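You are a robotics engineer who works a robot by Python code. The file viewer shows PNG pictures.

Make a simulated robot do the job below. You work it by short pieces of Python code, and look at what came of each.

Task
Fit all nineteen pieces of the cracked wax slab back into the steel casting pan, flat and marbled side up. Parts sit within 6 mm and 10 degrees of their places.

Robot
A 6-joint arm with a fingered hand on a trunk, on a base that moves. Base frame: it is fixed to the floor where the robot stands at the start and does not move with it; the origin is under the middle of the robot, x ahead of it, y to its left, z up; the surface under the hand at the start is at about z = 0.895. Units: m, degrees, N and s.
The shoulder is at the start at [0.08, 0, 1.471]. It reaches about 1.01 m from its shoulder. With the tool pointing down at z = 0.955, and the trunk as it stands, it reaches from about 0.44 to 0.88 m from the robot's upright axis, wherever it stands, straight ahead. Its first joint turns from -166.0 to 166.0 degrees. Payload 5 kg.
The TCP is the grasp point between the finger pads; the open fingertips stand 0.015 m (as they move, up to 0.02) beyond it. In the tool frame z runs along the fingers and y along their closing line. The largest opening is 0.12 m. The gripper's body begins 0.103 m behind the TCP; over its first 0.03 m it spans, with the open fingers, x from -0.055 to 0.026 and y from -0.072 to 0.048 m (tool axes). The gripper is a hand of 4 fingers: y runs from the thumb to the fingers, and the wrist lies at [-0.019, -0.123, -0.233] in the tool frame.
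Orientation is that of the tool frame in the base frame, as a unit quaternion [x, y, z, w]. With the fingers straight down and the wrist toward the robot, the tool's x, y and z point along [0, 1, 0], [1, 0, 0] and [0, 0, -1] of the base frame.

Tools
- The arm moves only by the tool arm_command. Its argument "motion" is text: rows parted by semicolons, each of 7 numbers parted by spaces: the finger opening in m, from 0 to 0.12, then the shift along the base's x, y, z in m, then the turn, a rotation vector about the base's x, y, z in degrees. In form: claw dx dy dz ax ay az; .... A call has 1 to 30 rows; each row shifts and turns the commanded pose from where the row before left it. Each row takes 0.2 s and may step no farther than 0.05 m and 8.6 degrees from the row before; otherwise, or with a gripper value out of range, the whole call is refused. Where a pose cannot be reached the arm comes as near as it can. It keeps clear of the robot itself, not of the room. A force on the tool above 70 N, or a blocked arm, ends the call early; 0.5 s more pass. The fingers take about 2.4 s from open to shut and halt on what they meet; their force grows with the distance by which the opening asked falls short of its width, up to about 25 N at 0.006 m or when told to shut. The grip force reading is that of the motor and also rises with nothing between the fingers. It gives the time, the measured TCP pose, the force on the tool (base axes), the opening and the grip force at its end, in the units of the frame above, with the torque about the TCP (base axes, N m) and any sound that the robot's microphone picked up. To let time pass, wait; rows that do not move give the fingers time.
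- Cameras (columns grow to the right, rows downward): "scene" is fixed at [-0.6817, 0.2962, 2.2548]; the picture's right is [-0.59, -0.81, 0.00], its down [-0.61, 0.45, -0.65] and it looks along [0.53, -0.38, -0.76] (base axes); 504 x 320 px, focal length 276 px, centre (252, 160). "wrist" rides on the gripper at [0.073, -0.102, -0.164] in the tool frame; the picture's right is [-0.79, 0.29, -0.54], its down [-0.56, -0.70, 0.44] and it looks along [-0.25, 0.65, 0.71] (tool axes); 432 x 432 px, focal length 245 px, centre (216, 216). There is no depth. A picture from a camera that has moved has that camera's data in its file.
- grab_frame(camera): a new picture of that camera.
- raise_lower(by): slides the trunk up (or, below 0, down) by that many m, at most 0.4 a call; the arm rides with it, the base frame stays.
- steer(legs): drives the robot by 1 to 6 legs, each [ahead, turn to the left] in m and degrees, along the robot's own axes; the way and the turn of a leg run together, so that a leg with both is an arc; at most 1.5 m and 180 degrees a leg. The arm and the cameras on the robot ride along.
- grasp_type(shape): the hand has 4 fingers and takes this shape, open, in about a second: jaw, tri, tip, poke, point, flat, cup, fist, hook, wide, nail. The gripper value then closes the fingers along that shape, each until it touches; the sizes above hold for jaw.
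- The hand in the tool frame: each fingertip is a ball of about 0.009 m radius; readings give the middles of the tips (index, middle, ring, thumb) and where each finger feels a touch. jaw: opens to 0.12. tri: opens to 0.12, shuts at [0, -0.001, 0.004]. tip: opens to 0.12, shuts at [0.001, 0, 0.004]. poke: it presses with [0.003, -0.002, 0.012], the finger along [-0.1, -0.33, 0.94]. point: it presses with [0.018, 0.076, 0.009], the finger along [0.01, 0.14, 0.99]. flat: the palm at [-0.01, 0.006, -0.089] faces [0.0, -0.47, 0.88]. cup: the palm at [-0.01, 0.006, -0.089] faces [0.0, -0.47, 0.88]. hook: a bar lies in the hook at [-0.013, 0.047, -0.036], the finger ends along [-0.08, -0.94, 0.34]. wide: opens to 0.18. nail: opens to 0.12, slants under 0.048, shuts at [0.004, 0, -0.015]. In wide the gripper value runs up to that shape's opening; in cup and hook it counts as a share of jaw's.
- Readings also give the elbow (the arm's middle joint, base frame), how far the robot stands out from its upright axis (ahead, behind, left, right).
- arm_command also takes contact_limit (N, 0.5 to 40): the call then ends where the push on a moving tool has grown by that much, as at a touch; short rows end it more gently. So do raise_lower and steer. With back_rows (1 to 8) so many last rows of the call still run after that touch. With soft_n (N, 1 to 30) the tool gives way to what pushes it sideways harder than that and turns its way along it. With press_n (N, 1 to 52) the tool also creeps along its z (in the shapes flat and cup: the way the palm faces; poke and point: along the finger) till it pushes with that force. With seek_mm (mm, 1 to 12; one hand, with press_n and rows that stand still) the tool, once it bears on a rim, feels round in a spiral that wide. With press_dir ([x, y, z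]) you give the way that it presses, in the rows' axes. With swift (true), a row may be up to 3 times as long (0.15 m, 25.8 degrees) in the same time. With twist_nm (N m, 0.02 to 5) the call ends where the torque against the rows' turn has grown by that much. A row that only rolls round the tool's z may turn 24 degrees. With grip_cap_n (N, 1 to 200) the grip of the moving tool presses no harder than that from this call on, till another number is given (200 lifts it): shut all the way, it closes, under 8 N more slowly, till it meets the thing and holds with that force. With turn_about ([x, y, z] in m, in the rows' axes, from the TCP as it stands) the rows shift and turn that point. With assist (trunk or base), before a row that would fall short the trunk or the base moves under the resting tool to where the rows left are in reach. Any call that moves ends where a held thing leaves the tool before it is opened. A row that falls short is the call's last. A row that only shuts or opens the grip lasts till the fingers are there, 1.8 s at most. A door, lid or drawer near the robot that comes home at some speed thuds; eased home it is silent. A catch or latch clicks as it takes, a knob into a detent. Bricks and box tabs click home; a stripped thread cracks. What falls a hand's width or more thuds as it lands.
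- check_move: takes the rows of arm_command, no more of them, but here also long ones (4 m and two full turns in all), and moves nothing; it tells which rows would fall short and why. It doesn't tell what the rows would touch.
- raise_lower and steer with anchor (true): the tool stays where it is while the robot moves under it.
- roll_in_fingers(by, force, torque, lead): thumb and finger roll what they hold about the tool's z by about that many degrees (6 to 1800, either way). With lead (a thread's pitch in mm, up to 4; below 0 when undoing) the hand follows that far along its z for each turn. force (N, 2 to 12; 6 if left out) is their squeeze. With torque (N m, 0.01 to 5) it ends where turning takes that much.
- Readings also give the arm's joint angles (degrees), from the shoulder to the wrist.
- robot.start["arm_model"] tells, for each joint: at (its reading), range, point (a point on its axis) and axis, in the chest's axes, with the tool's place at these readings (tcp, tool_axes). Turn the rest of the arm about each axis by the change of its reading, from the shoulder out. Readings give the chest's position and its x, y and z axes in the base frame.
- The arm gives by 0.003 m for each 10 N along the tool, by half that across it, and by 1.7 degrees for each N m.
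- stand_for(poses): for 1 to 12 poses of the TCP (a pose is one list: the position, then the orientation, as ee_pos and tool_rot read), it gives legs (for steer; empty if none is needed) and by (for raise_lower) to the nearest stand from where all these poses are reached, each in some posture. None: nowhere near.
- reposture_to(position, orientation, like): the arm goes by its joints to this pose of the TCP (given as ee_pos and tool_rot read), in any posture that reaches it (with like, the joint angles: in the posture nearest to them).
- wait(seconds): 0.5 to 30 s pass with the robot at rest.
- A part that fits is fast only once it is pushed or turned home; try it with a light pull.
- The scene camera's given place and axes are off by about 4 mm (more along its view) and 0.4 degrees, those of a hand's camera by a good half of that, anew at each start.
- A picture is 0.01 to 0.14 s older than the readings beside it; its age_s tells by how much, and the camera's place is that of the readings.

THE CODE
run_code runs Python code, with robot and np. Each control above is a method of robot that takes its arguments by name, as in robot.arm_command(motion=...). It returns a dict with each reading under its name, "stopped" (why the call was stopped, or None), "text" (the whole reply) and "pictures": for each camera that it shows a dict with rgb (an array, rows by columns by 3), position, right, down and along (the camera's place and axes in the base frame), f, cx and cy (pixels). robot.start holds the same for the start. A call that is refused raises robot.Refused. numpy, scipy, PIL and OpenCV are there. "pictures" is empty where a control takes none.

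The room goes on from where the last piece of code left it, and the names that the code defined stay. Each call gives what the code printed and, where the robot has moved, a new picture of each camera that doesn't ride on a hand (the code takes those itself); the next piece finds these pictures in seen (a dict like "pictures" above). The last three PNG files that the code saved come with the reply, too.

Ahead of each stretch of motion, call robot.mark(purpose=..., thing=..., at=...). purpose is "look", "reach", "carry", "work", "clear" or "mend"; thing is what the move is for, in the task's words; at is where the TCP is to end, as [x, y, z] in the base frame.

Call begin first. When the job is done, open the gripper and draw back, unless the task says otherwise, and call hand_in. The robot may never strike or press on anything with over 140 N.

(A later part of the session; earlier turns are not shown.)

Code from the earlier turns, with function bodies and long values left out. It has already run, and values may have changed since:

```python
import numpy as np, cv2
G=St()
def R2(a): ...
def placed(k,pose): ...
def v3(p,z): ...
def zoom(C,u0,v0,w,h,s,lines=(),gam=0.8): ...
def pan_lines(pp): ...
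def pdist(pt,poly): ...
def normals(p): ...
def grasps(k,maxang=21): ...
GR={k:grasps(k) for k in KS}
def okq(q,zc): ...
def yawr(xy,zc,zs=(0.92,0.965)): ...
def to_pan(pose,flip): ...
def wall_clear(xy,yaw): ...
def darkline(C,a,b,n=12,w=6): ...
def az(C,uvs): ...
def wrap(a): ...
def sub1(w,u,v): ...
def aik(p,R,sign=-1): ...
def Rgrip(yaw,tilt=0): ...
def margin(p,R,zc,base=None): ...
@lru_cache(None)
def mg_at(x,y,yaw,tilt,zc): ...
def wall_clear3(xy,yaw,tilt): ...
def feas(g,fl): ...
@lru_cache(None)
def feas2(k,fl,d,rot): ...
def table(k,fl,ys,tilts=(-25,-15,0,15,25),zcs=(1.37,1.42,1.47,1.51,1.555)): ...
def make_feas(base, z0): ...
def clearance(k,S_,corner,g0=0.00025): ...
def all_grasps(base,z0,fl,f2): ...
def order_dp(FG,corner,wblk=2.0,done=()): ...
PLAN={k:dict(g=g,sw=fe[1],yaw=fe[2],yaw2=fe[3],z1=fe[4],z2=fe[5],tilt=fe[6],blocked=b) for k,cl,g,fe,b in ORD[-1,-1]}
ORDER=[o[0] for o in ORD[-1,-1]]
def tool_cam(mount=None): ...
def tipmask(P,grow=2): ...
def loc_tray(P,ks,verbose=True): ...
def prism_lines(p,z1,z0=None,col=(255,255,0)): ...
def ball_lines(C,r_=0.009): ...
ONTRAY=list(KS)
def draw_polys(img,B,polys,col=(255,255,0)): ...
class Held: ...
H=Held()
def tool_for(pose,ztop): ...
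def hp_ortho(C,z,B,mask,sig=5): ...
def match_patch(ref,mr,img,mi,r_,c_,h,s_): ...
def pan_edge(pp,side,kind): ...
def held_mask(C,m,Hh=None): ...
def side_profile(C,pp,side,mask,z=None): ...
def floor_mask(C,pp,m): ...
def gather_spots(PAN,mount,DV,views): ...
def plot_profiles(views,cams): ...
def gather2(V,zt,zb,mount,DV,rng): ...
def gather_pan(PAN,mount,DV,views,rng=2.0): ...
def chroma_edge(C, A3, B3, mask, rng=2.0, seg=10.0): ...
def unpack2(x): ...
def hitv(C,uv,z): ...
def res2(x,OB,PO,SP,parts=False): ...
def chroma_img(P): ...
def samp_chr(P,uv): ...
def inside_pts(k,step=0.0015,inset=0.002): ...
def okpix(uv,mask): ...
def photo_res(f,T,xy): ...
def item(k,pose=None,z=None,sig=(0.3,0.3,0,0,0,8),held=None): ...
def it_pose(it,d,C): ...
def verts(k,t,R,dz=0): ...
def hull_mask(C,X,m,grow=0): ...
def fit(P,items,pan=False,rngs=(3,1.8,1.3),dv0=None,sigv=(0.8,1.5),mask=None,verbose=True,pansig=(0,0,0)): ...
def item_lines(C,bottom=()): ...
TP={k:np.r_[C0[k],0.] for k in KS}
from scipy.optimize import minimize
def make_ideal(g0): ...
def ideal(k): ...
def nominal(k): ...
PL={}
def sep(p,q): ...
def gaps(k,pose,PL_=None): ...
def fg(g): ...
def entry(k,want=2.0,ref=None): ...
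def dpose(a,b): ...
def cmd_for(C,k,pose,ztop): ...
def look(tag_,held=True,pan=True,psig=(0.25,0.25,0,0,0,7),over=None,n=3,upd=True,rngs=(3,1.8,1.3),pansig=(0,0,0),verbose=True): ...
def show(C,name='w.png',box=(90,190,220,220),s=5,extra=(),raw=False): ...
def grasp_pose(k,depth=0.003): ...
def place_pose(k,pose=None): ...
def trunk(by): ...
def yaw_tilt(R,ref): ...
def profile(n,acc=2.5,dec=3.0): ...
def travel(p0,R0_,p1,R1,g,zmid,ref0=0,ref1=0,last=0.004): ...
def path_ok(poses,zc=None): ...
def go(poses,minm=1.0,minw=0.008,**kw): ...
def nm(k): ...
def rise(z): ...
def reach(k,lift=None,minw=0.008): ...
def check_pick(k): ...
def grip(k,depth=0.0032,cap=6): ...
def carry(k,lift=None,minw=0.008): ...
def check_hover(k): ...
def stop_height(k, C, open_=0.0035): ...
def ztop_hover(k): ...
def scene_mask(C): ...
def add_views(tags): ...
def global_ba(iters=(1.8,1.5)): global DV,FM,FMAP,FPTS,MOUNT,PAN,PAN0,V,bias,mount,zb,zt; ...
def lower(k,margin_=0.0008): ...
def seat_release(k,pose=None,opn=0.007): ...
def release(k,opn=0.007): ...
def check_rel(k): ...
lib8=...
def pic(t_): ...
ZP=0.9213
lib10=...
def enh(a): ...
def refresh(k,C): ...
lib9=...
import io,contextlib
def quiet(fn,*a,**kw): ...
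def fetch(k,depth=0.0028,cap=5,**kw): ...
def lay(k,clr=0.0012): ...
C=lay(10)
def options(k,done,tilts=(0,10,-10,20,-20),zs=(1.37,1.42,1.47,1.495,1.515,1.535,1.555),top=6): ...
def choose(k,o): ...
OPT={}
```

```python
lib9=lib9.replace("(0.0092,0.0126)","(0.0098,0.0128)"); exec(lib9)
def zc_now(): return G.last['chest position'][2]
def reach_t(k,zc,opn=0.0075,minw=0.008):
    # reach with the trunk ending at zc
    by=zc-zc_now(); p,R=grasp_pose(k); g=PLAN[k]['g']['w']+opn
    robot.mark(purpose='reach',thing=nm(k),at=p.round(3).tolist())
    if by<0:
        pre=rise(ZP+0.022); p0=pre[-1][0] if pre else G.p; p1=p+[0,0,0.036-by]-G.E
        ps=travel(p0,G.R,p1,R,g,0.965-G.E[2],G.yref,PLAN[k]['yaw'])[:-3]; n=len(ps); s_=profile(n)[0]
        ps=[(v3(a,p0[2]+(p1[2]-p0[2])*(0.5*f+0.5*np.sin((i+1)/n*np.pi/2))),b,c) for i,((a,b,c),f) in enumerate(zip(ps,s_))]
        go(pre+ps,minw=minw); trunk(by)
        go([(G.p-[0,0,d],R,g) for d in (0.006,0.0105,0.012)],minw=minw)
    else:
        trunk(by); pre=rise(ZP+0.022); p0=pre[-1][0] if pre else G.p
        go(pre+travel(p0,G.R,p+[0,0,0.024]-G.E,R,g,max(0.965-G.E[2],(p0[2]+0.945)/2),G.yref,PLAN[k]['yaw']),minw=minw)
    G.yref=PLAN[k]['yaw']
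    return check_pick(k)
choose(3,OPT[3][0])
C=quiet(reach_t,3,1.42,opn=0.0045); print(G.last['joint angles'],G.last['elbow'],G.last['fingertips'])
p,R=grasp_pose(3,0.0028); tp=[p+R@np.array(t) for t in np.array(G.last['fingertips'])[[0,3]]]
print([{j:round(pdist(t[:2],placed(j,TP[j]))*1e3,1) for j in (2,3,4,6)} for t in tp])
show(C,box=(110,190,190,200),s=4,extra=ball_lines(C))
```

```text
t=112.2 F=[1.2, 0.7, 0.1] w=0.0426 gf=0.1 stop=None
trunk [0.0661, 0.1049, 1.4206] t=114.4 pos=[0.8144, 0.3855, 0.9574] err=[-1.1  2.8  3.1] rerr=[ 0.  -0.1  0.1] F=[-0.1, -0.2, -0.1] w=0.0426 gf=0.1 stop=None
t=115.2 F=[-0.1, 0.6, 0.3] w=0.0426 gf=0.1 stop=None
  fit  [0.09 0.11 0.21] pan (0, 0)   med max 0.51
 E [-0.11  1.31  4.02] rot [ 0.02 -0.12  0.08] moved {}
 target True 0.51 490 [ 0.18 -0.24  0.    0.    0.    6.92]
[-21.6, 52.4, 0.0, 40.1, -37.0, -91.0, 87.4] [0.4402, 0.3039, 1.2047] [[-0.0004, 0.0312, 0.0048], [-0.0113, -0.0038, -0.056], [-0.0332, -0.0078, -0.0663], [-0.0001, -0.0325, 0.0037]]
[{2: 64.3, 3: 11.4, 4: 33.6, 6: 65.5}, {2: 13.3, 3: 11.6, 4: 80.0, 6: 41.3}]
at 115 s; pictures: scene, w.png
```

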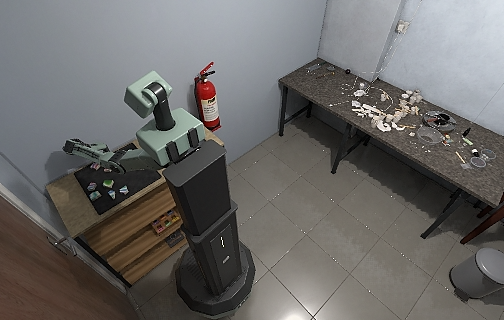

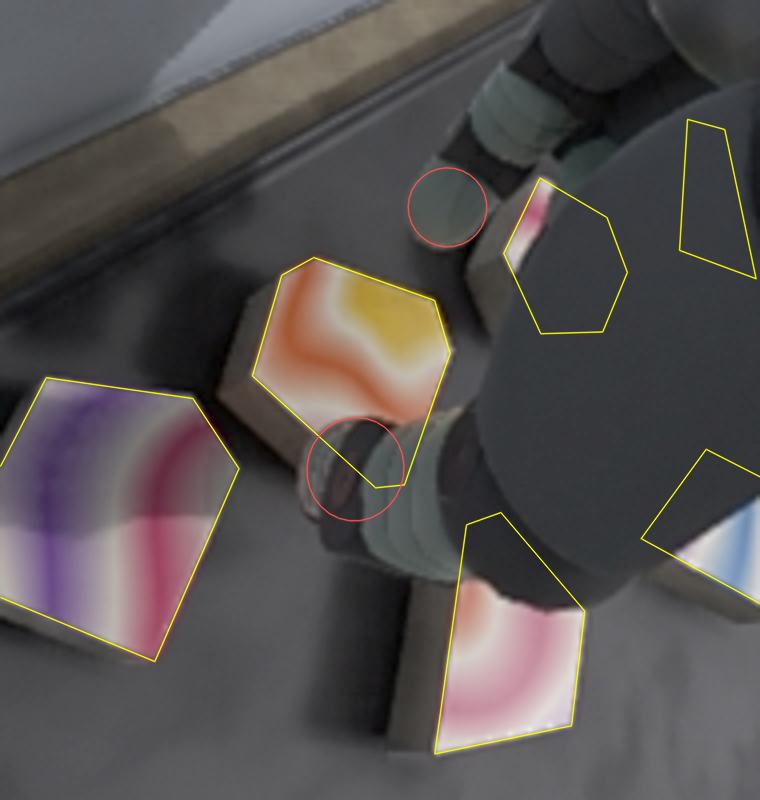

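```python
TP[2]=C['items'][2]['pose']
C=quiet(grip,3,0.0032,4); print(G.last['fingertips'])
robot.mark(purpose='carry',thing=nm(3),at=tool_for(ideal(3),ZP)[0].round(3).tolist())
r=trunk(1.515-zc_now()); print(r.get('touch'),r['fingertips'])
C=look('lift3',pan=False); show(C,box=(110,190,190,200),s=3)
```

```text
t=117.4 F=[0.6, 0.1, 0.3] w=0.0343 gf=3.7 stop=None
 touch [[-0.0006, 0.0192, 0.0048], None, None, [-0.0018, -0.021, 0.0031]]
  fit  [0.08 0.11 0.17] pan (0, 0)   med max 0.52
 grip: moved [-0.08 -0.03 -0.    0.7   0.56 -6.77] E [-0.12  1.39  3.86] depth 3.4 w 34.3/40.5 npho 373
[[0.0005, 0.0259, 0.004], [-0.0113, -0.0036, -0.061], [-0.0331, -0.0079, -0.0701], [-0.0004, -0.0295, 0.0031]]
trunk [0.0678, 0.1067, 1.5153] t=119.0 pos=[0.816, 0.3861, 1.0131] err=[0.6 3.2 2.4] rerr=[ 0.  -0.1  0.2] F=[0.1, -1.2, 0.2] w=0.0337 gf=3.9 stop=None
[[-0.0009, 0.0186, 0.005], None, None, [-0.0016, -0.0207, 0.0037]] [[0.0016, 0.0264, 0.005], [-0.0114, -0.0032, -0.0654], [-0.0328, -0.0068, -0.0738], [-0.0003, -0.0293, 0.0043]]
fit dv [ 0.03 -0.1  -0.64  1.22 -1.07 -0.16] sd [0.14 0.15 0.32] pan (0, 0)  {3: 0.35, 2: 0.14, 6: 0.34, 8: 0.14, 11: 0.35}
 E [-0.22  1.26  2.7 ] rot [ 0.01 -0.09  0.14] moved {}
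 held d [-0.1 -0.2  0.2  3.8  9.1 -7.6] bottom over floor 90.5 vs ideal [ 153.28  494.48 -156.85] gaps {'far': -189.2, 'left': -398.9}
at 119 s; pictures: scene, w.png
```

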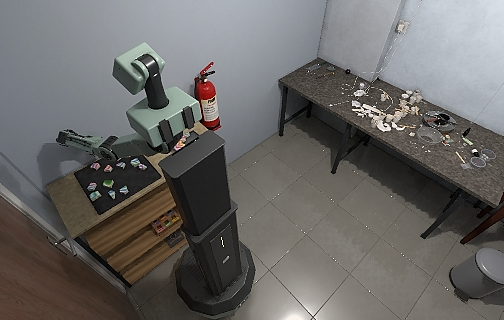

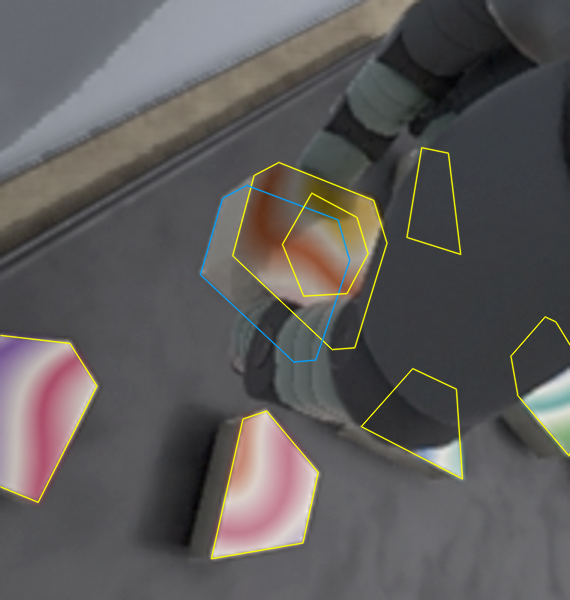

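```python
def carry_from_high(k,minw=0.008):
    en=entry(k); G.en=en; print(' entry',dpose(en,ideal(k)),fg(gaps(k,en)))
    p,R=tool_for(en,ztop_hover(k)); y,t=yaw_tilt(R,PLAN[k]['yaw2']); R=Rgrip(y,PLAN[k]['tilt']); p=v3(en[:2],ztop_hover(k))-R@H.t
    zm=0.965-G.E[2]; p0=G.p.copy(); ps=travel(v3(p0,zm),G.R,p-G.E,R,0.0,zm,G.yref,PLAN[k]['yaw2']); n=len(ps)-3; s_=profile(n)[0]
    ps=[(a+[0,0,(p0[2]-zm)*(1-f)],b,c) for (a,b,c),f in zip(ps[:n],s_)]+ps[n:]
    print(path_ok(ps),len(ps)); go(ps,minw=minw); G.yref=PLAN[k]['yaw2']
    return check_hover(k)
C=quiet(carry_from_high,3); print(G.last['joint angles']); show(C,raw=True,box=(90,180,190,220),s=4)
```

```text
entry [-1.41 -2.91 -0.02] {13: 2.9, 19: 1.9, 15: 1.9}
(4.1, 0.036) 25
t=124.4 F=[0.1, -0.2, -1.1] w=0.0338 gf=4.3 stop=None
  fit  [0.07 0.08 0.13] pan (34, 19)   med max 0.73
 E [0.48 2.86 2.37] rot [ 0.02  0.14 -0.11] moved {}
 held d [ -0.4  -0.5   0.1  -1.3   8.3 -15.7] bottom over floor 24.5 vs ideal [-0.27 -1.74  0.78] gaps {13: 1.4, 19: 1.4, 15: 0.4}
 entry [-1.44 -2.74 -0.  ] {13: 2.8, 19: 1.9, 15: 1.9} off [1.18 0.99 0.78] stop at 13.2
[42.0, 46.3, 0.0, 36.5, 27.5, -107.9, -129.9]
at 124 s; pictures: scene, w.png
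```

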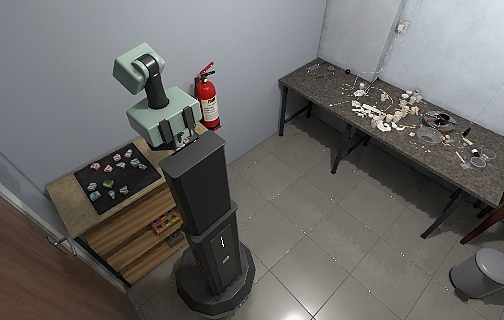

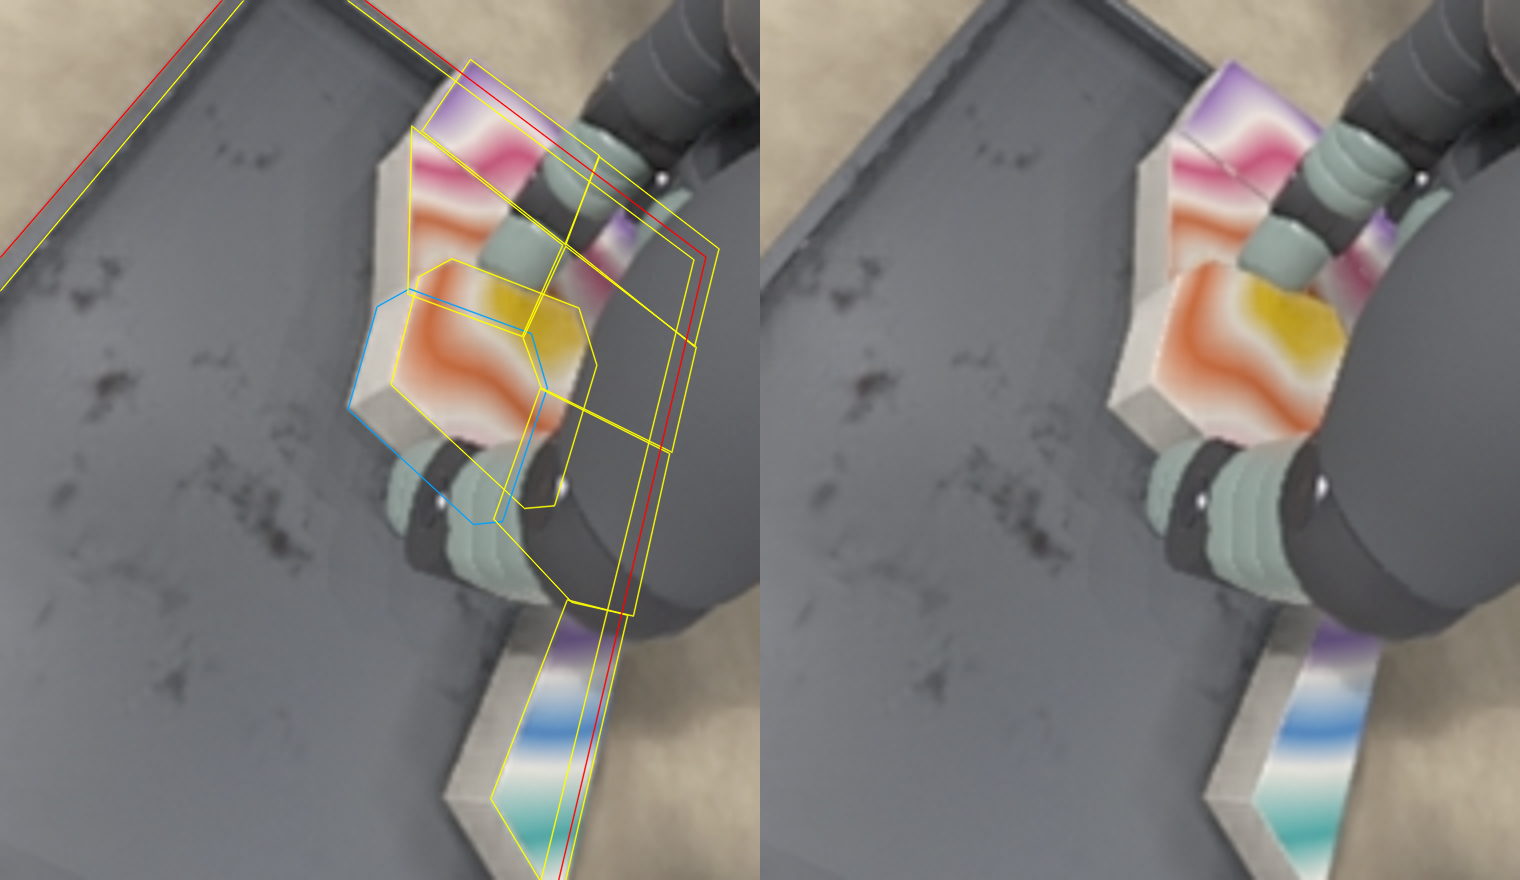

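```python
C=lay(3); show(C,'s.png',box=(90,180,190,220),s=3)
assert 3 in PL and np.abs(dpose(PL[3],ideal(3))).max()<2.5
choose(9,OPT[9][0]); print(fg(gaps(9,entry(9))),dpose(entry(9),ideal(9)))
C=quiet(reach_t,9,1.495); show(C,box=(110,190,190,200),s=3,extra=ball_lines(C))
```

```text
t=126.0 F=[0.3, 0.5, 0.6] w=0.0338 gf=4.0 stop=None
  fit  [0.06 0.06 0.12] pan (35, 18)   med max 0.79
 E [0.31 2.42 3.19] rot [0.03 0.09 0.13] moved {}
 held d [ -0.3  -0.5   0.1  -1.2   8.7 -16. ] bottom over floor 14.8 vs ideal [-1.57 -3.13  0.25] gaps {13: 3.2, 19: 2.3, 15: 2.0}
 wanted height 14.0 off [-0.13 -0.39  0.25]
t=127.3 F=[-0.1, -0.7, 2.0] w=0.0331 gf=3.8 stop=None
 mean F [-0.58, -0.7, 2.34]
  fit  [0.06 0.07 0.12] pan (31, 18)   med max 0.75
 E [0.16 2.25 3.92] rot [0.07 0.22 0.18] moved {}
 held d [ -0.4  -0.9   0.2  -1.9   6.3 -15.9] bottom over floor 14.5 vs ideal [ 0.02 -0.54  0.3 ] gaps {13: 0.2, 19: 0.6, 15: 0.1}
t=128.6 F=[0.2, -0.1, 2.2] w=0.0414 gf=0.0 stop=None
 6dof [-1.1 -1.3 -0.5 19.3  8.2  5. ] med 0.4 npho 492
  fit  [0.06 0.07 0.12] pan (31, 17)   med max 0.99
 E [0.27 2.27 3.64] rot [0.02 0.22 0.17] moved {3: [-1.27, -1.57, 0.04]}
 laid 3 vs ideal [-1.24 -2.11  0.34] {13: 2.2, 19: 1.7, 15: 1.5}
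{15: 6.4, 10: 1.9, 3: 1.9} [-2.97 -6.   -0.15]
t=133.4 F=[-0.3, 0.6, -0.3] w=0.0516 gf=0.1 stop=None
trunk [0.0656, 0.1056, 1.4945] t=134.4 pos=[0.6655, 0.507, 0.9551] err=[-0.3  2.2  2.4] rerr=[ 0.1 -0.4  0.2] F=[-0.4, 0.6, 0.0] w=0.0516 gf=0.0 stop=None
t=135.2 F=[-0.3, 0.2, -0.4] w=0.0516 gf=0.0 stop=None
  fit  [0.13 0.13 0.16] pan (0, 0)   med max 0.58
 E [0.02 1.03 2.75] rot [-0.02 -0.21  0.37] moved {}
 target True 0.17 464 [0.08 0.02 0.   0.   0.   0.32]
at 135 s; pictures: scene, s.png, w.png
```

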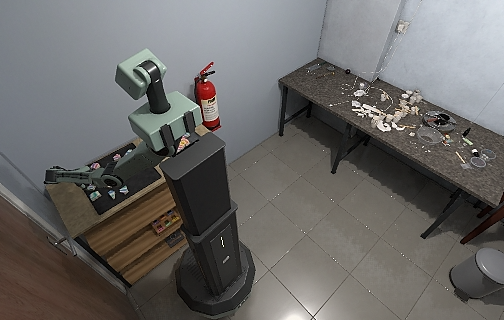

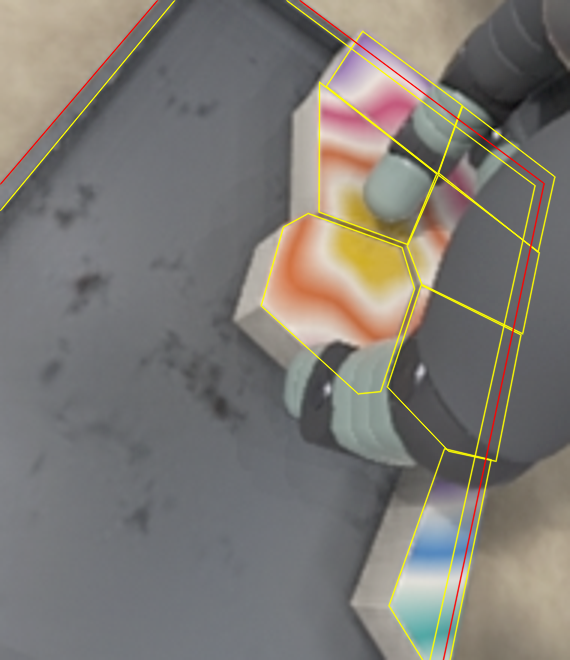

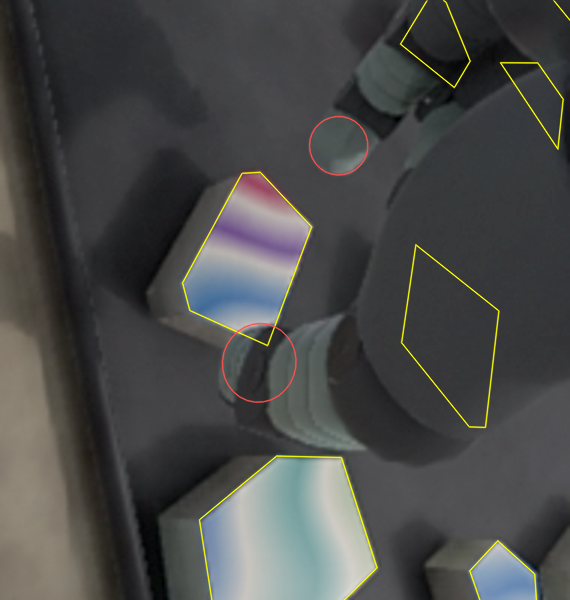

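```python
lib9=lib9.replace("h+rz*np.sqrt(1-d*d/rad/rad)-cz","h+(max(rz,0.0114) if h==TH else rz)*np.sqrt(1-d*d/rad/rad)-cz"); exec(lib9)
quiet(grip,9,0.003,4); C=quiet(carry,9); print(G.last['joint angles']); show(C,raw=True,box=(90,180,190,220),s=4)
```

```text
t=137.4 F=[0.1, 0.3, 0.1] w=0.0434 gf=4.1 stop=None
 touch [[0.0025, 0.0227, 0.0045], None, None, [0.002, -0.0215, 0.0029]]
  fit  [0.12 0.14 0.14] pan (0, 0)   med max 0.57
 grip: moved [ 1.43 -0.24  0.01  1.21 -1.15  2.31] E [0.4  0.78 3.05] depth 2.7 w 43.4/45.8 npho 375
 entry [-2.97 -6.   -0.15] {15: 6.4, 10: 1.9, 3: 1.9}
t=142.7 F=[-0.3, 0.2, -0.4] w=0.0412 gf=4.0 stop=None
  fit  [0.07 0.09 0.16] pan (31, 17)   med max 0.57
 E [0.12 1.06 3.33] rot [0.05 0.03 0.18] moved {}
 held d [ 0.   0.  -0.   1.7  4.4 -1.4] bottom over floor 25.3 vs ideal [-3.29 -5.71  0.1 ] gaps {15: 6.0, 10: 2.1, 3: 1.3}
 entry [-2.96 -6.16 -0.14] {15: 6.5, 10: 1.9, 3: 1.9} off [-0.33  0.45  0.24] stop at 13.5
[46.8, 48.3, 0.0, 36.0, 34.1, -101.8, -131.6]
at 143 s; pictures: scene, w.png
```

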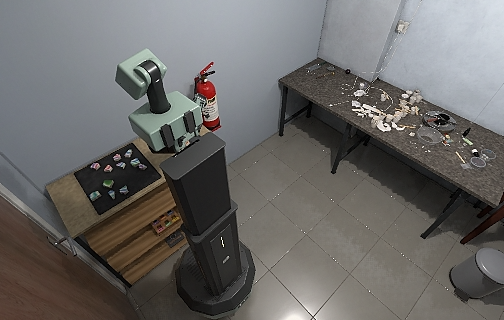

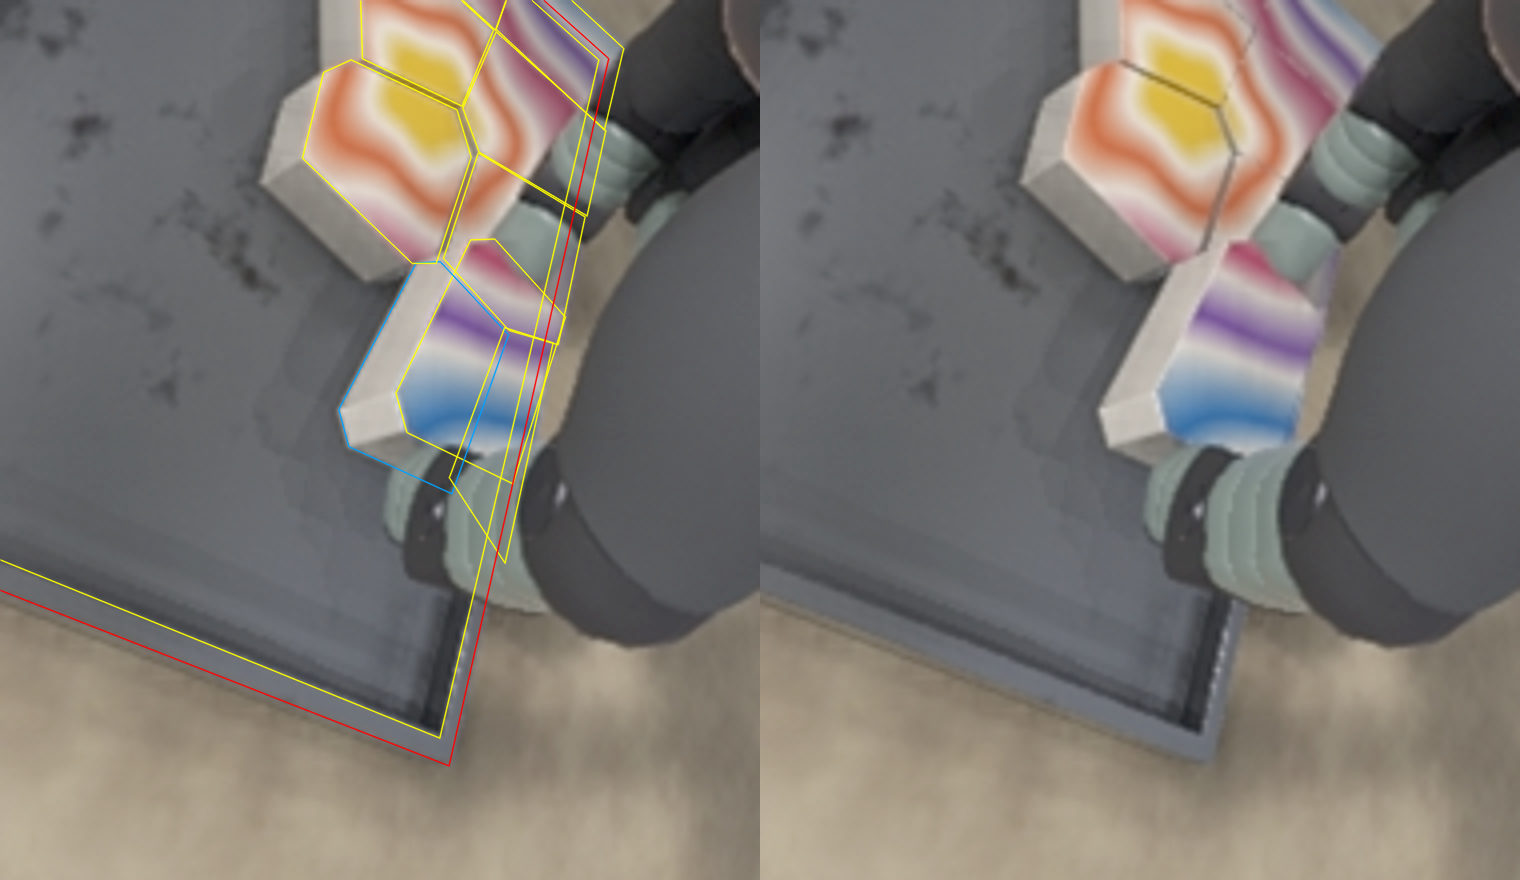

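```python
C=lay(9); show(C,raw=True,box=(90,180,190,220),s=3); print({k:dpose(PL[k],ideal(k)).tolist() for k in PL})
```

```text
t=144.5 F=[0.6, 0.1, 0.7] w=0.0409 gf=4.3 stop=stopped in row 6: the force on the tool changed by a
  fit  [0.06 0.07 0.15] pan (36, 17)   med max 0.54
 E [-0.1   1.24  2.57] rot [0.14 0.09 0.15] moved {}
 held d [ 0.   0.  -0.   1.9  4.3 -1. ] bottom over floor 14.6 vs ideal [-3.13 -5.95  0.05] gaps {15: 6.3, 10: 2.0, 3: 1.5}
 wanted height 14.3 off [-0.17  0.21  0.2 ]
Traceback (most recent call last):
  File "code70", line 2, in <module>
    C=lay(9); show(C,raw=True,box=(90,180,190,220),s=3); print({k:dpose(PL[k],ideal(k)).tolist() for k in PL})
  File "code64", line 4, in lay
    C=quiet(lower,k); assert not G.last['stopped'],'stopped'
                             ^^^^^^^^^^^^^^^^^^^^^
AssertionError: stopped
at 144 s; pictures: scene
```

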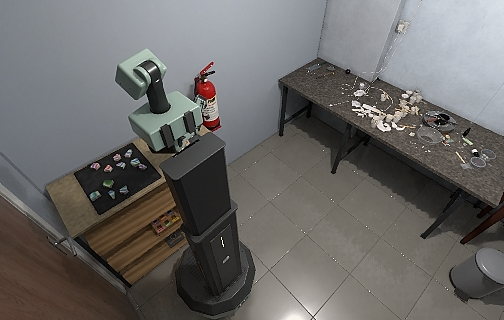

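```python
C=G.C; print(G.last['text']); print(H.t,stop_height(9,C))
o=C['items'][9]
for t in np.array(G.last['fingertips'])[[0,3]]:
    c=C['ee']+C['Rt']@t; print((c[2]-ZP)*1e3,{j:round(pdist(c[:2],placed(j,PL[j]))*1e3,1) for j in (3,10,15)})
show(C,raw=True,box=(140,200,130,150),s=6,extra=ball_lines(C))
```

```text
time_s: 144.5
ee_pos: [0.6893, -0.1571, 0.9386]
tool_rot: [-0.027, 0.996, 0.003, 0.086]
force: [0.6, 0.1, 0.7]
torque: [0.05, 0.02, 0.01]
gripper_width: 0.0409
grip_force: 4.3
shape: tip
fingertips: [[-0.0001, 0.0291, 0.0041], [-0.0106, -0.0039, -0.065], [-0.0326, -0.0063, -0.0736], [0.0, -0.0296, 0.0032]]
touch: [[0.0012, 0.025, 0.0071], -, -, [0.0009, -0.0215, 0.0029]]
joint angles: [46.9, 49.3, 0.0, 32.2, 33.8, -99.5, -133.2]
elbow: [0.4111, -0.081, 1.2595]
joints allow a turn about the tool's z of: [280.0, -10.0]
trunk travel left (down, up): [-0.775, 0.065]
robot x, y, heading: [0.0654, 0.1028, 9.6]
stands out: [0.617, 0.296, 0.338, 0.552]
chest position: [0.0667, 0.1059, 1.496]
chest axes: [[0.9854, 0.17, 0.0001], [-0.17, 0.9854, 0.0001], [0.0, -0.0001, 1.0]]
stopped in row 6: the force on the tool changed by as much as was asked; the commanded pose now lies on the row's line, as far along as the tool got
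[ 0.00105896 -0.00014092  0.00180778] 0.013423738956612564
12.596494887900377 {3: 7.9, 10: 17.1, 15: 0.5}
13.315146595977545 {3: 55.0, 10: 22.5, 15: 58.4}
at 144 s; pictures: w.png
```

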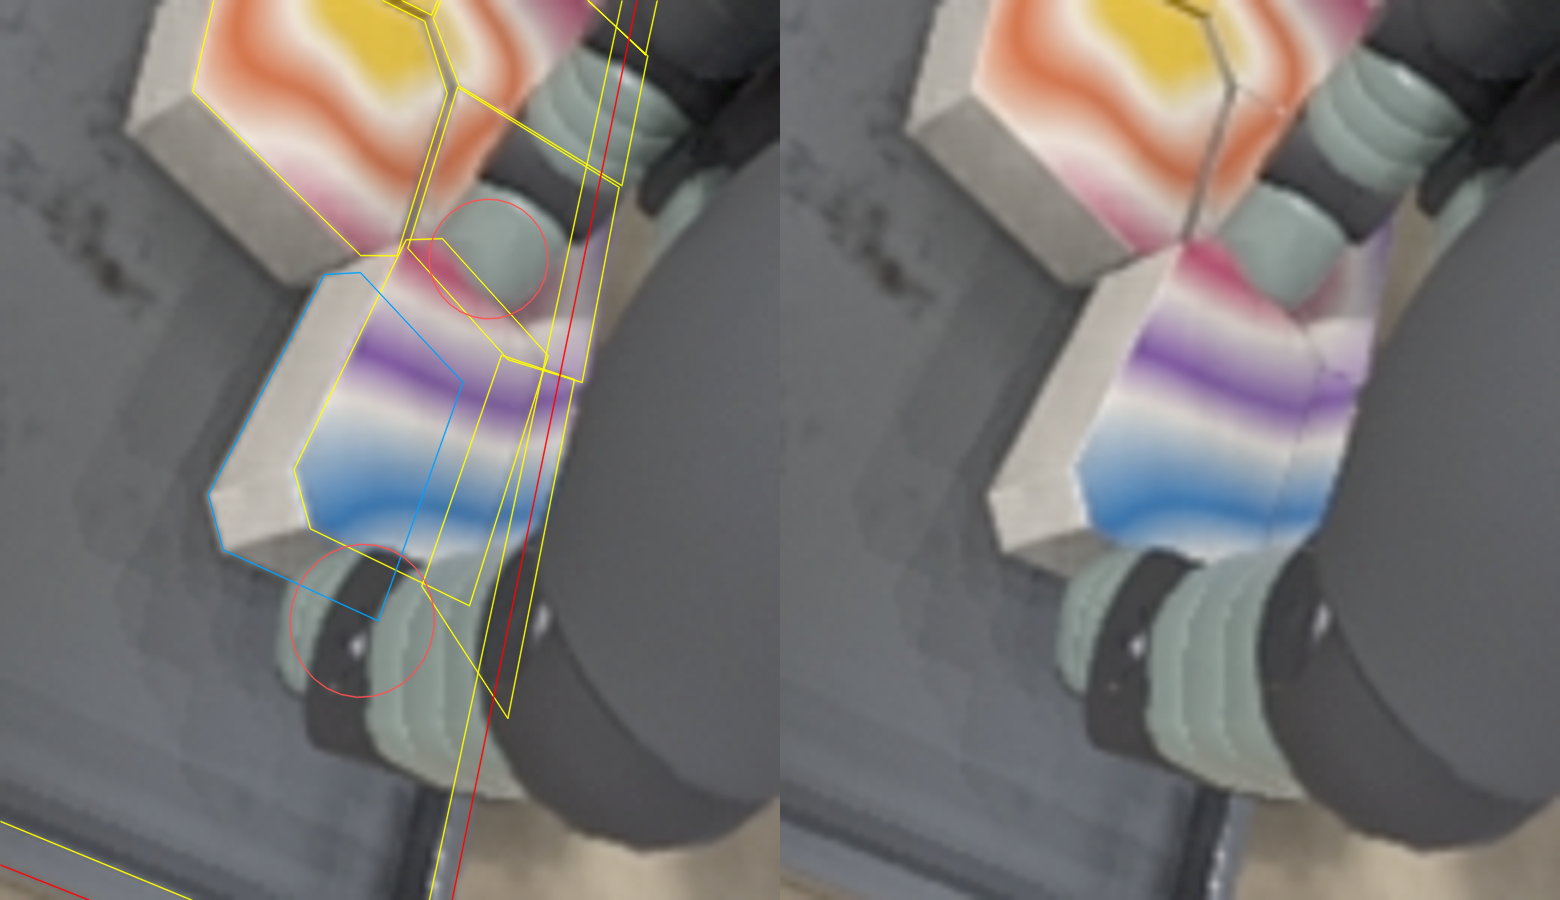

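```python
lib9=lib9.replace("max(rz,0.0114)","max(rz,0.0128)"); exec(lib9)
lib10=lib10.replace("r=run(line(p,R,g=0.0,vs=0.0011,nmin=2)+[(p,R,0.0)]*2)","ps=line(p,R,g=0.0,vs=0.0012,nmin=2); ps=[(v3(a,max(a[2],p[2])),b,c) for a,b,c in ps]; r=run(ps+[(p,R,0.0)]*2)"); exec(lib10)
def finish(k):
    C=quiet(seat_release,k); d=dpose(C['items'][k]['pose'],ideal(k))
    if np.abs(d[:2]).max()<0.9 and abs(d[2])<1.5 and np.abs(G.last['mean force']).max()<1.6: C=quiet(release,k)
    else: print('NOT RELEASED')
    return C
C=finish(9); show(C,raw=True,box=(90,180,190,220),s=3); print({k:dpose(PL[k],ideal(k)).tolist() for k in PL})
```

```text
t=146.1 F=[0.1, 0.3, -0.9] w=0.0409 gf=4.0 stop=None
 mean F [-0.09, -0.15, -0.31]
  fit  [0.06 0.08 0.16] pan (31, 17)   med max 0.54
 E [-0.03  1.44  2.62] rot [0.06 0.12 0.17] moved {3: [-0.25, 0.38, 0.1]}
 held d [ 0.   0.  -0.   1.8  6.6 -0.1] bottom over floor 15.5 vs ideal [0.1  0.21 0.02] gaps {15: -0.2, 10: -1.5, 3: -0.6}
t=147.6 F=[0.5, -0.7, 0.0] w=0.0463 gf=0.1 stop=None
 6dof [-0.3 -0.7  0.  10.7 -2.8 -4.5] med 0.3 npho 464
  fit  [0.06 0.08 0.16] pan (31, 17)   med max 0.53
 E [-0.25  1.6   2.54] rot [0.05 0.11 0.16] moved {9: [-0.34, -0.67, -0.24]}
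 laid 9 vs ideal [-0.24 -0.46 -0.22] {15: 0.6, 10: -1.0, 3: -0.1}
{1: [0.21, -0.08, -0.89], 16: [0.47, 0.11, 0.43], 13: [0.26, 0.06, 0.11], 19: [-0.16, -0.17, 0.57], 15: [-0.26, -0.1, -0.11], 10: [-1.66, -0.38, -0.2], 3: [-1.52, -1.77, 0.32], 9: [-0.24, -0.46, -0.22]}
at 148 s; pictures: scene, w.png
```

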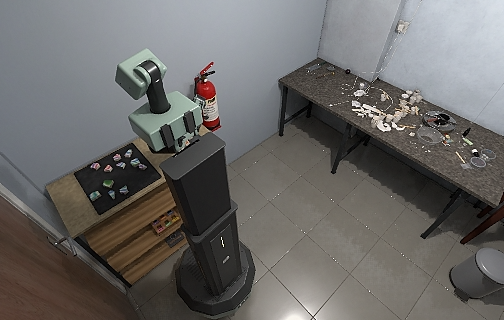

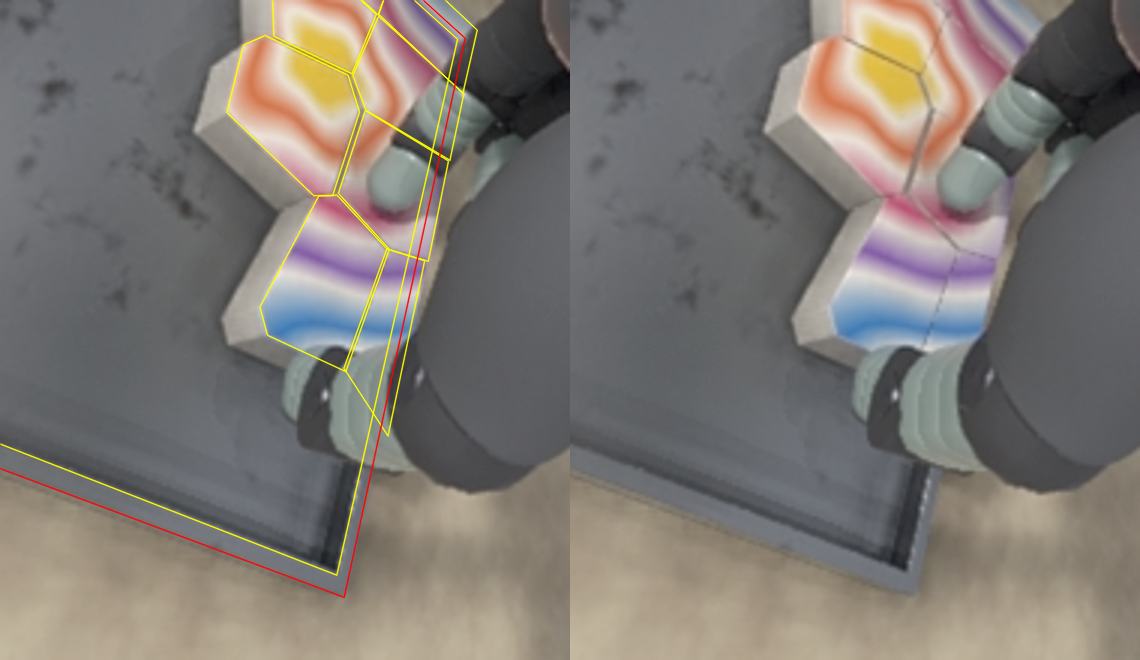

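```python
PS={k:0.25 for k in PL}; PS[10]=1.2
lib8=lib8.replace("item(k,p,ZP,sig=psig))","item(k,p,ZP,sig=psig or (PS.get(k,0.3),PS.get(k,0.3),0,0,0,25*PS.get(k,0.3))))").replace("psig=(0.25,0.25,0,0,0,7)","psig=None").replace("PL[k]=o['pose']\n","PL[k]=o['pose']; PS[k]=0.25 if o['npho']>130 else PS.get(k,0.3)\n"); exec(lib8)
lib10=lib10.replace("    C=look('seat%d'%k,verbose=True)","    PS.update({j:1.0 for j,v in gaps(k,pose).items() if j in PL and v<0.0001})\n    C=look('seat%d'%k,verbose=True)"); exec(lib10)
done=list(PL)
GR14=[g for g in GR[14] if (g['a'],g['b'])!=(1,4)]; keep=GR[14]; GR[14]=GR14
O14=options(14,done,tilts=(0,-10,-15,-20),zs=(1.40,1.42,1.44,1.46,1.48,1.495,1.515),top=6); GR[14]=keep
print(fg(gaps(14,ideal(14))),fg(gaps(14,entry(14))))
```

```text
14 0 c2.6 (0, 3) an2 off2 mg8 12->100 t-10 [15, 20, 25, 28, 31, 33, 36] [3, -9, -9, -9, -9, -9, -9] idx/thumb over [[10, 9], []] wall 235 nb 63
14 1 c3.0 (0, 3) an2 off2 mg8 12->100 t-15 [16, 21, 24, 26, 29, 31, 34] [2, 5, -9, -9, -9, -9, -9] idx/thumb over [[10, 9], []] wall 234 nb 63
14 2 c5.3 (0, 2) an13 off6 mg7 -3->84 t-10 [14, 16, 18, 21, 23, 25, 28] [6, 9, 9, -9, -9, -9, -9] idx/thumb over [[10, 9], []] wall 229 nb 51
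14 3 c5.5 (0, 2) an17 off4 mg7 -6->81 t-10 [12, 15, 17, 20, 22, 24, 27] [6, 9, 12, 8, -9, -9, -9] idx/thumb over [[10, 9], []] wall 228 nb 51
{10: -0.7, 9: -0.4, 'far': 0.2, 'right': 3.5} {10: 1.8, 9: 1.5, 'far': 1.9, 'right': 1.5}
at 148 s; pictures: none, as the robot has not moved
```

```python
choose(14,O14[1])
def target(k,wall=1.3,nb=0.25):
    p0=ideal(k); sc=np.array([1e-3,1e-3,0.035]); ID={j:(ideal(j) if np.abs(dpose(PL[j],ideal(j))).max()>0.8 else PL[j]) for j in PL}
    def c(d):
        g=gaps(k,p0+d*sc,ID)
        return sum(20*max(0,(wall if isinstance(j,str) else nb)-v*1e3)**2 for j,v in g.items())+d[0]**2+d[1]**2+3*d[2]**2
    s_=minimize(c,np.zeros(3),method='Nelder-Mead',options=dict(xatol=0.02,fatol=1e-4,initial_simplex=np.vstack([np.zeros(3),np.eye(3)])))
    return p0+s_.x*sc
print(dpose(target(14),ideal(14)),fg(gaps(14,target(14))))
C=quiet(reach_t,14,1.42); show(C,box=(110,190,190,200),s=3,extra=ball_lines(C))
p,R=grasp_pose(14,0.0028); print([(p+R@np.array(t)).round(4) for t in np.array(G.last['fingertips'])])
```

```text
[-0.9  -0.8   0.18] {10: 0.3, 9: 0.2, 'far': 1.2, 'right': 2.7}
t=152.1 F=[-0.3, -0.2, 0.6] w=0.0473 gf=0.1 stop=None
trunk [0.0658, 0.1053, 1.421] t=153.6 pos=[0.5906, 0.5159, 0.9556] err=[0.  1.3 1.9] rerr=[-0.  -0.   0.1] F=[0.1, -0.5, 0.3] w=0.0473 gf=0.1 stop=None
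t=154.5 F=[0.8, -0.4, 0.1] w=0.0473 gf=0.1 stop=None
  fit  [0.2  0.32 0.32] pan (0, 0)   med max 1.38
 E [ 1.06 -0.48  1.63] rot [-0.1   0.06  0.03] moved {}
 target True 0.13 632 [ 0.16 -0.02  0.    0.    0.   -2.89]
[array([0.6241, 0.5226, 0.9159]), array([0.5854, 0.519 , 0.9769]), array([0.5846, 0.5004, 0.9929]), array([0.557 , 0.5078, 0.9177])]
at 155 s; pictures: scene, w.png
```

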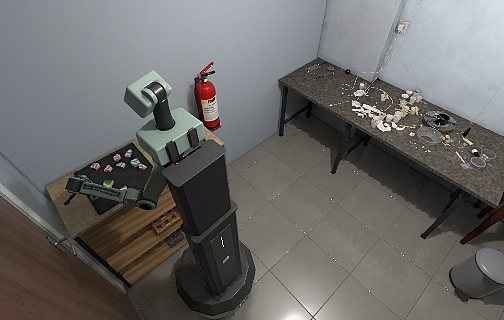

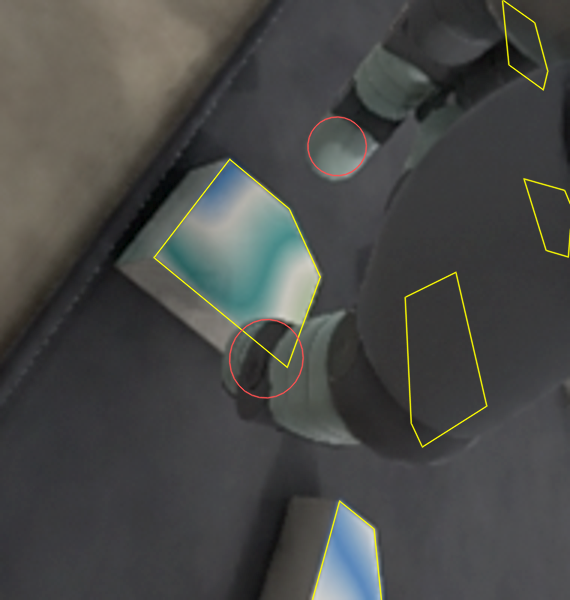

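```python
quiet(grip,14,0.003,4.5); C=quiet(carry,14); print(G.last['joint angles']); show(C,raw=True,box=(90,180,190,220),s=4); print({k:dpose(PL[k],ideal(k)).tolist() for k in (3,9,10,15)},{k:C['items'][k]['npho'] for k in PL})
```

```text
t=157.0 F=[-0.2, -0.1, 0.9] w=0.0347 gf=4.2 stop=None
 touch [[-0.0004, 0.0189, 0.0048], None, None, [0.0, -0.0224, 0.0041]]
  fit  [0.23 0.39 0.34] pan (0, 0)   med max 1.43
 grip: moved [-1.48 -0.21  0.    0.75 -1.57 12.09] E [ 1.26 -0.48  1.41] depth 3.2 w 34.7/41.8 npho 410
 entry [-1.4  -2.22 -0.07] {10: 1.8, 9: 1.5, 'far': 1.9, 'right': 1.5}

Traceback (most recent call last):
  File "code75", line 2, in <module>
    quiet(grip,14,0.003,4.5); C=quiet(carry,14); print(G.last['joint angles']); show(C,raw=True,box=(90,180,190,220),s=4); print({k:dpose(PL[k],ideal(k)).tolist() for k in (3,9,10,15)},{k:C['items'][k]['npho'] for k in PL})
                                ~~~~~^^^^^^^^^^
  File "code62", line 6, in quiet
    with contextlib.redirect_stdout(buf): out=fn(*a,**kw)
                                              ~~^^^^^^^^^
AssertionError: ('path', -0.0, 0.21)
at 157 s; pictures: scene
```

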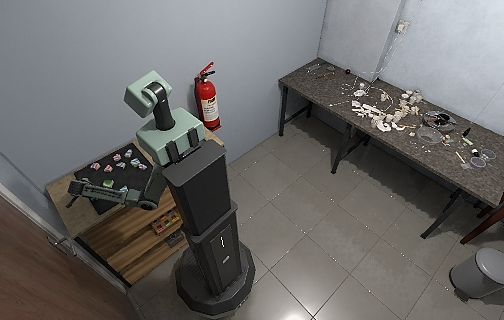

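```python
lib9=lib9.replace("ref0=0,ref1=0,last=0.009):","ref0=0,ref1=0,last=0.009,lag=0.0):").replace("while profile(n)[1]*d>0.046 or profile(n)[1]*an>8.2: n+=1","while profile(n)[1]*d>0.046 or np.diff(np.r_[0,profile(n)[0]**(1+lag)]).max()*an>8.2: n+=1").replace("Rgrip(y0+(y1-y0)*s_,t0+(t1-t0)*s_)","Rgrip(y0+(y1-y0)*s_**(1+lag),t0+(t1-t0)*s_)")
lib9=lib9.replace("def carry(k,lift=None,minw=0.008):","def carry(k,lift=None,minw=0.008,lag=0.0,zmid=0.968,dry=False):").replace("0.0,0.968-G.E[2],G.yref,PLAN[k]['yaw2'])","0.0,zmid-G.E[2],G.yref,PLAN[k]['yaw2'],lag=lag)\n    if dry: return [int(margin(p+G.E,R,zc_now())) for p,R,g in poses],aik(*to_chest(poses[-1][0]+G.E-[0,0,0.01],poses[-1][1],BASE,zc_now()))[0].round(0)")
exec(lib9)
for lag,zm in ((0,0.968),(0.7,0.962),(1.2,0.96)): print(carry(14,lag=lag,zmid=zm,dry=True))
```

```text
entry [-1.4  -2.22 -0.07] {10: 1.8, 9: 1.5, 'far': 1.9, 'right': 1.5}
([22, 22, 22, 21, 19, 16, 13, 12, 11, 10, 11, 11, 13, 13, 9, 6, 3, 1, 0, 0, 2, 4, 5, 5, 6], array([  49.,   55.,    0.,   33.,   35., -107., -139.]))
 entry [-1.4  -2.22 -0.07] {10: 1.8, 9: 1.5, 'far': 1.9, 'right': 1.5}
([22, 22, 22, 21, 20, 17, 15, 13, 11, 10, 10, 10, 10, 11, 13, 15, 11, 8, 4, 2, 1, 3, 4, 5, 5, 6], array([  49.,   55.,    0.,   33.,   35., -107., -139.]))
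 entry [-1.4  -2.22 -0.07] {10: 1.8, 9: 1.5, 'far': 1.9, 'right': 1.5}
([22, 22, 22, 21, 20, 18, 16, 14, 13, 12, 11, 10, 10, 10, 10, 10, 11, 13, 15, 15, 11, 8, 5, 3, 2, 3, 4, 5, 5, 6], array([  49.,   55.,    0.,   33.,   35., -107., -139.]))
at 157 s; pictures: none, as the robot has not moved
```

```python
C=quiet(carry,14,lag=0.8,zmid=0.961); print(G.last['joint angles']); show(C,raw=True,box=(90,180,190,220),s=4); print({k:dpose(PL[k],ideal(k)).tolist() for k in (3,9,10,15)},{k:C['items'][k]['npho'] for k in PL})
```

```text
entry [-1.4  -2.22 -0.07] {10: 1.8, 9: 1.5, 'far': 1.9, 'right': 1.5}
t=162.7 F=[0.4, 0.7, -0.7] w=0.0341 gf=4.6 stop=None
  fit  [0.08 0.13 0.22] pan (24, 17)   med max 0.77
 E [-0.01 -0.26  2.53] rot [-0.11  0.09 -0.16] moved {}
 held d [ 0.  -0.1  0.3 -6.5 16.6  1.6] bottom over floor 25.8 vs ideal [-2.62 -2.13 -0.23] gaps {10: 2.2, 9: 1.3, 'far': 3.1, 'right': 1.7}
 entry [-1.46 -2.19 -0.07] {10: 1.8, 9: 1.6, 'far': 2.0, 'right': 1.6} off [-1.15  0.05 -0.16] stop at 16.0
[49.2, 53.9, 0.0, 36.9, 35.5, -109.3, -137.6]
{3: [-1.46, -1.65, 0.32], 9: [-0.46, -0.39, -0.29], 10: [-1.66, -0.38, -0.2], 15: [-0.27, -0.11, -0.09]} {1: 345, 16: 568, 13: 325, 19: 535, 15: 126, 10: 0, 3: 624, 9: 183}
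at 163 s; pictures: scene, w.png
```

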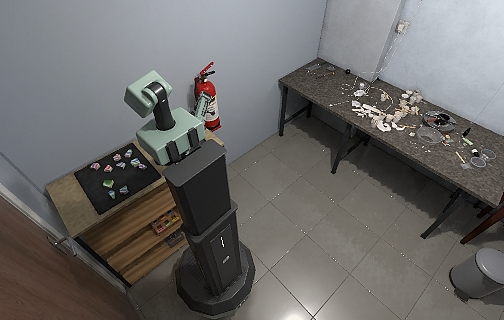

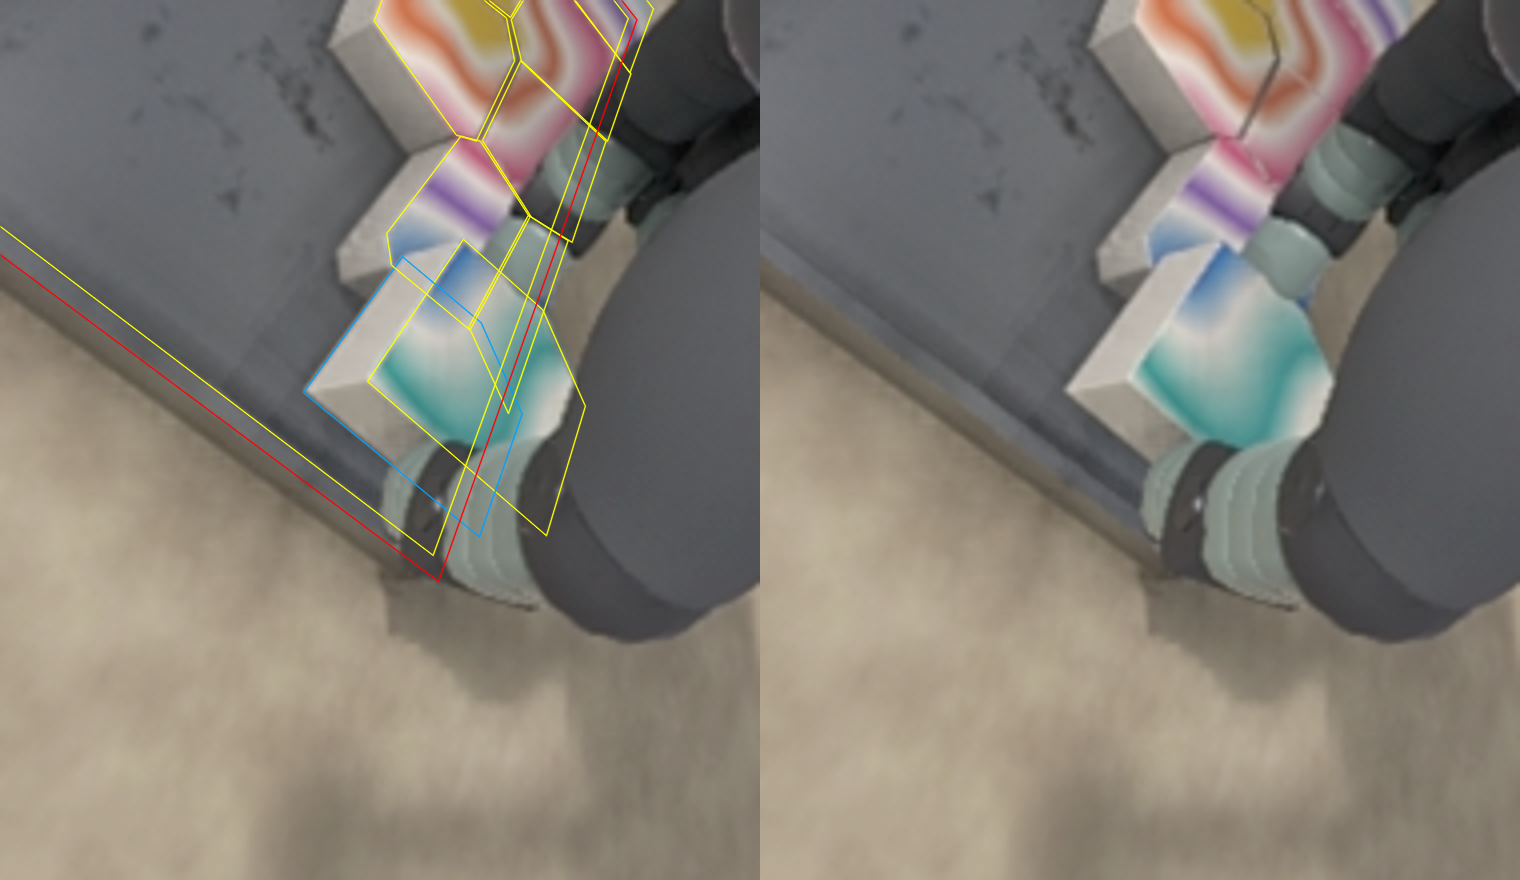

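```python
Pp=pic('rel9b')
Cc=fit(Pp,[item(k,PL[k],ZP,sig=(1.5,1.5,0,0,0,20) if k==10 else (0.25,0.25,0,0,0,6)) for k in PL],pan=True,mask=tipmask(Pp,1),verbose=False); o=Cc['items'][10]; print(o['npho'],o['med'],o['sd'].round(2),dpose(o['pose'],ideal(10)),fg(gaps(10,o['pose'])))
if o['npho']>40: PL[10]=o['pose']; PS[10]=0.6
tg=target(14,wall=1.5,nb=0.7); print(dpose(tg,ideal(14)),fg(gaps(14,tg)))
G.en=entry(14); print(dpose(G.en,ideal(14)),fg(gaps(14,G.en)))
```

```text
151 0.12 [ 0.89  0.6   0.    0.    0.   14.37] [-1.34 -0.18 -0.69] {15: -0.1, 9: -0.6, 'far': 1.5}
[-1.03 -1.16  0.19] {10: 0.8, 9: 0.6, 'far': 1.4, 'right': 2.4}
[-1.41 -2.17 -0.07] {10: 1.9, 9: 1.6, 'far': 1.9, 'right': 1.6}
at 163 s; pictures: none, as the robot has not moved
```

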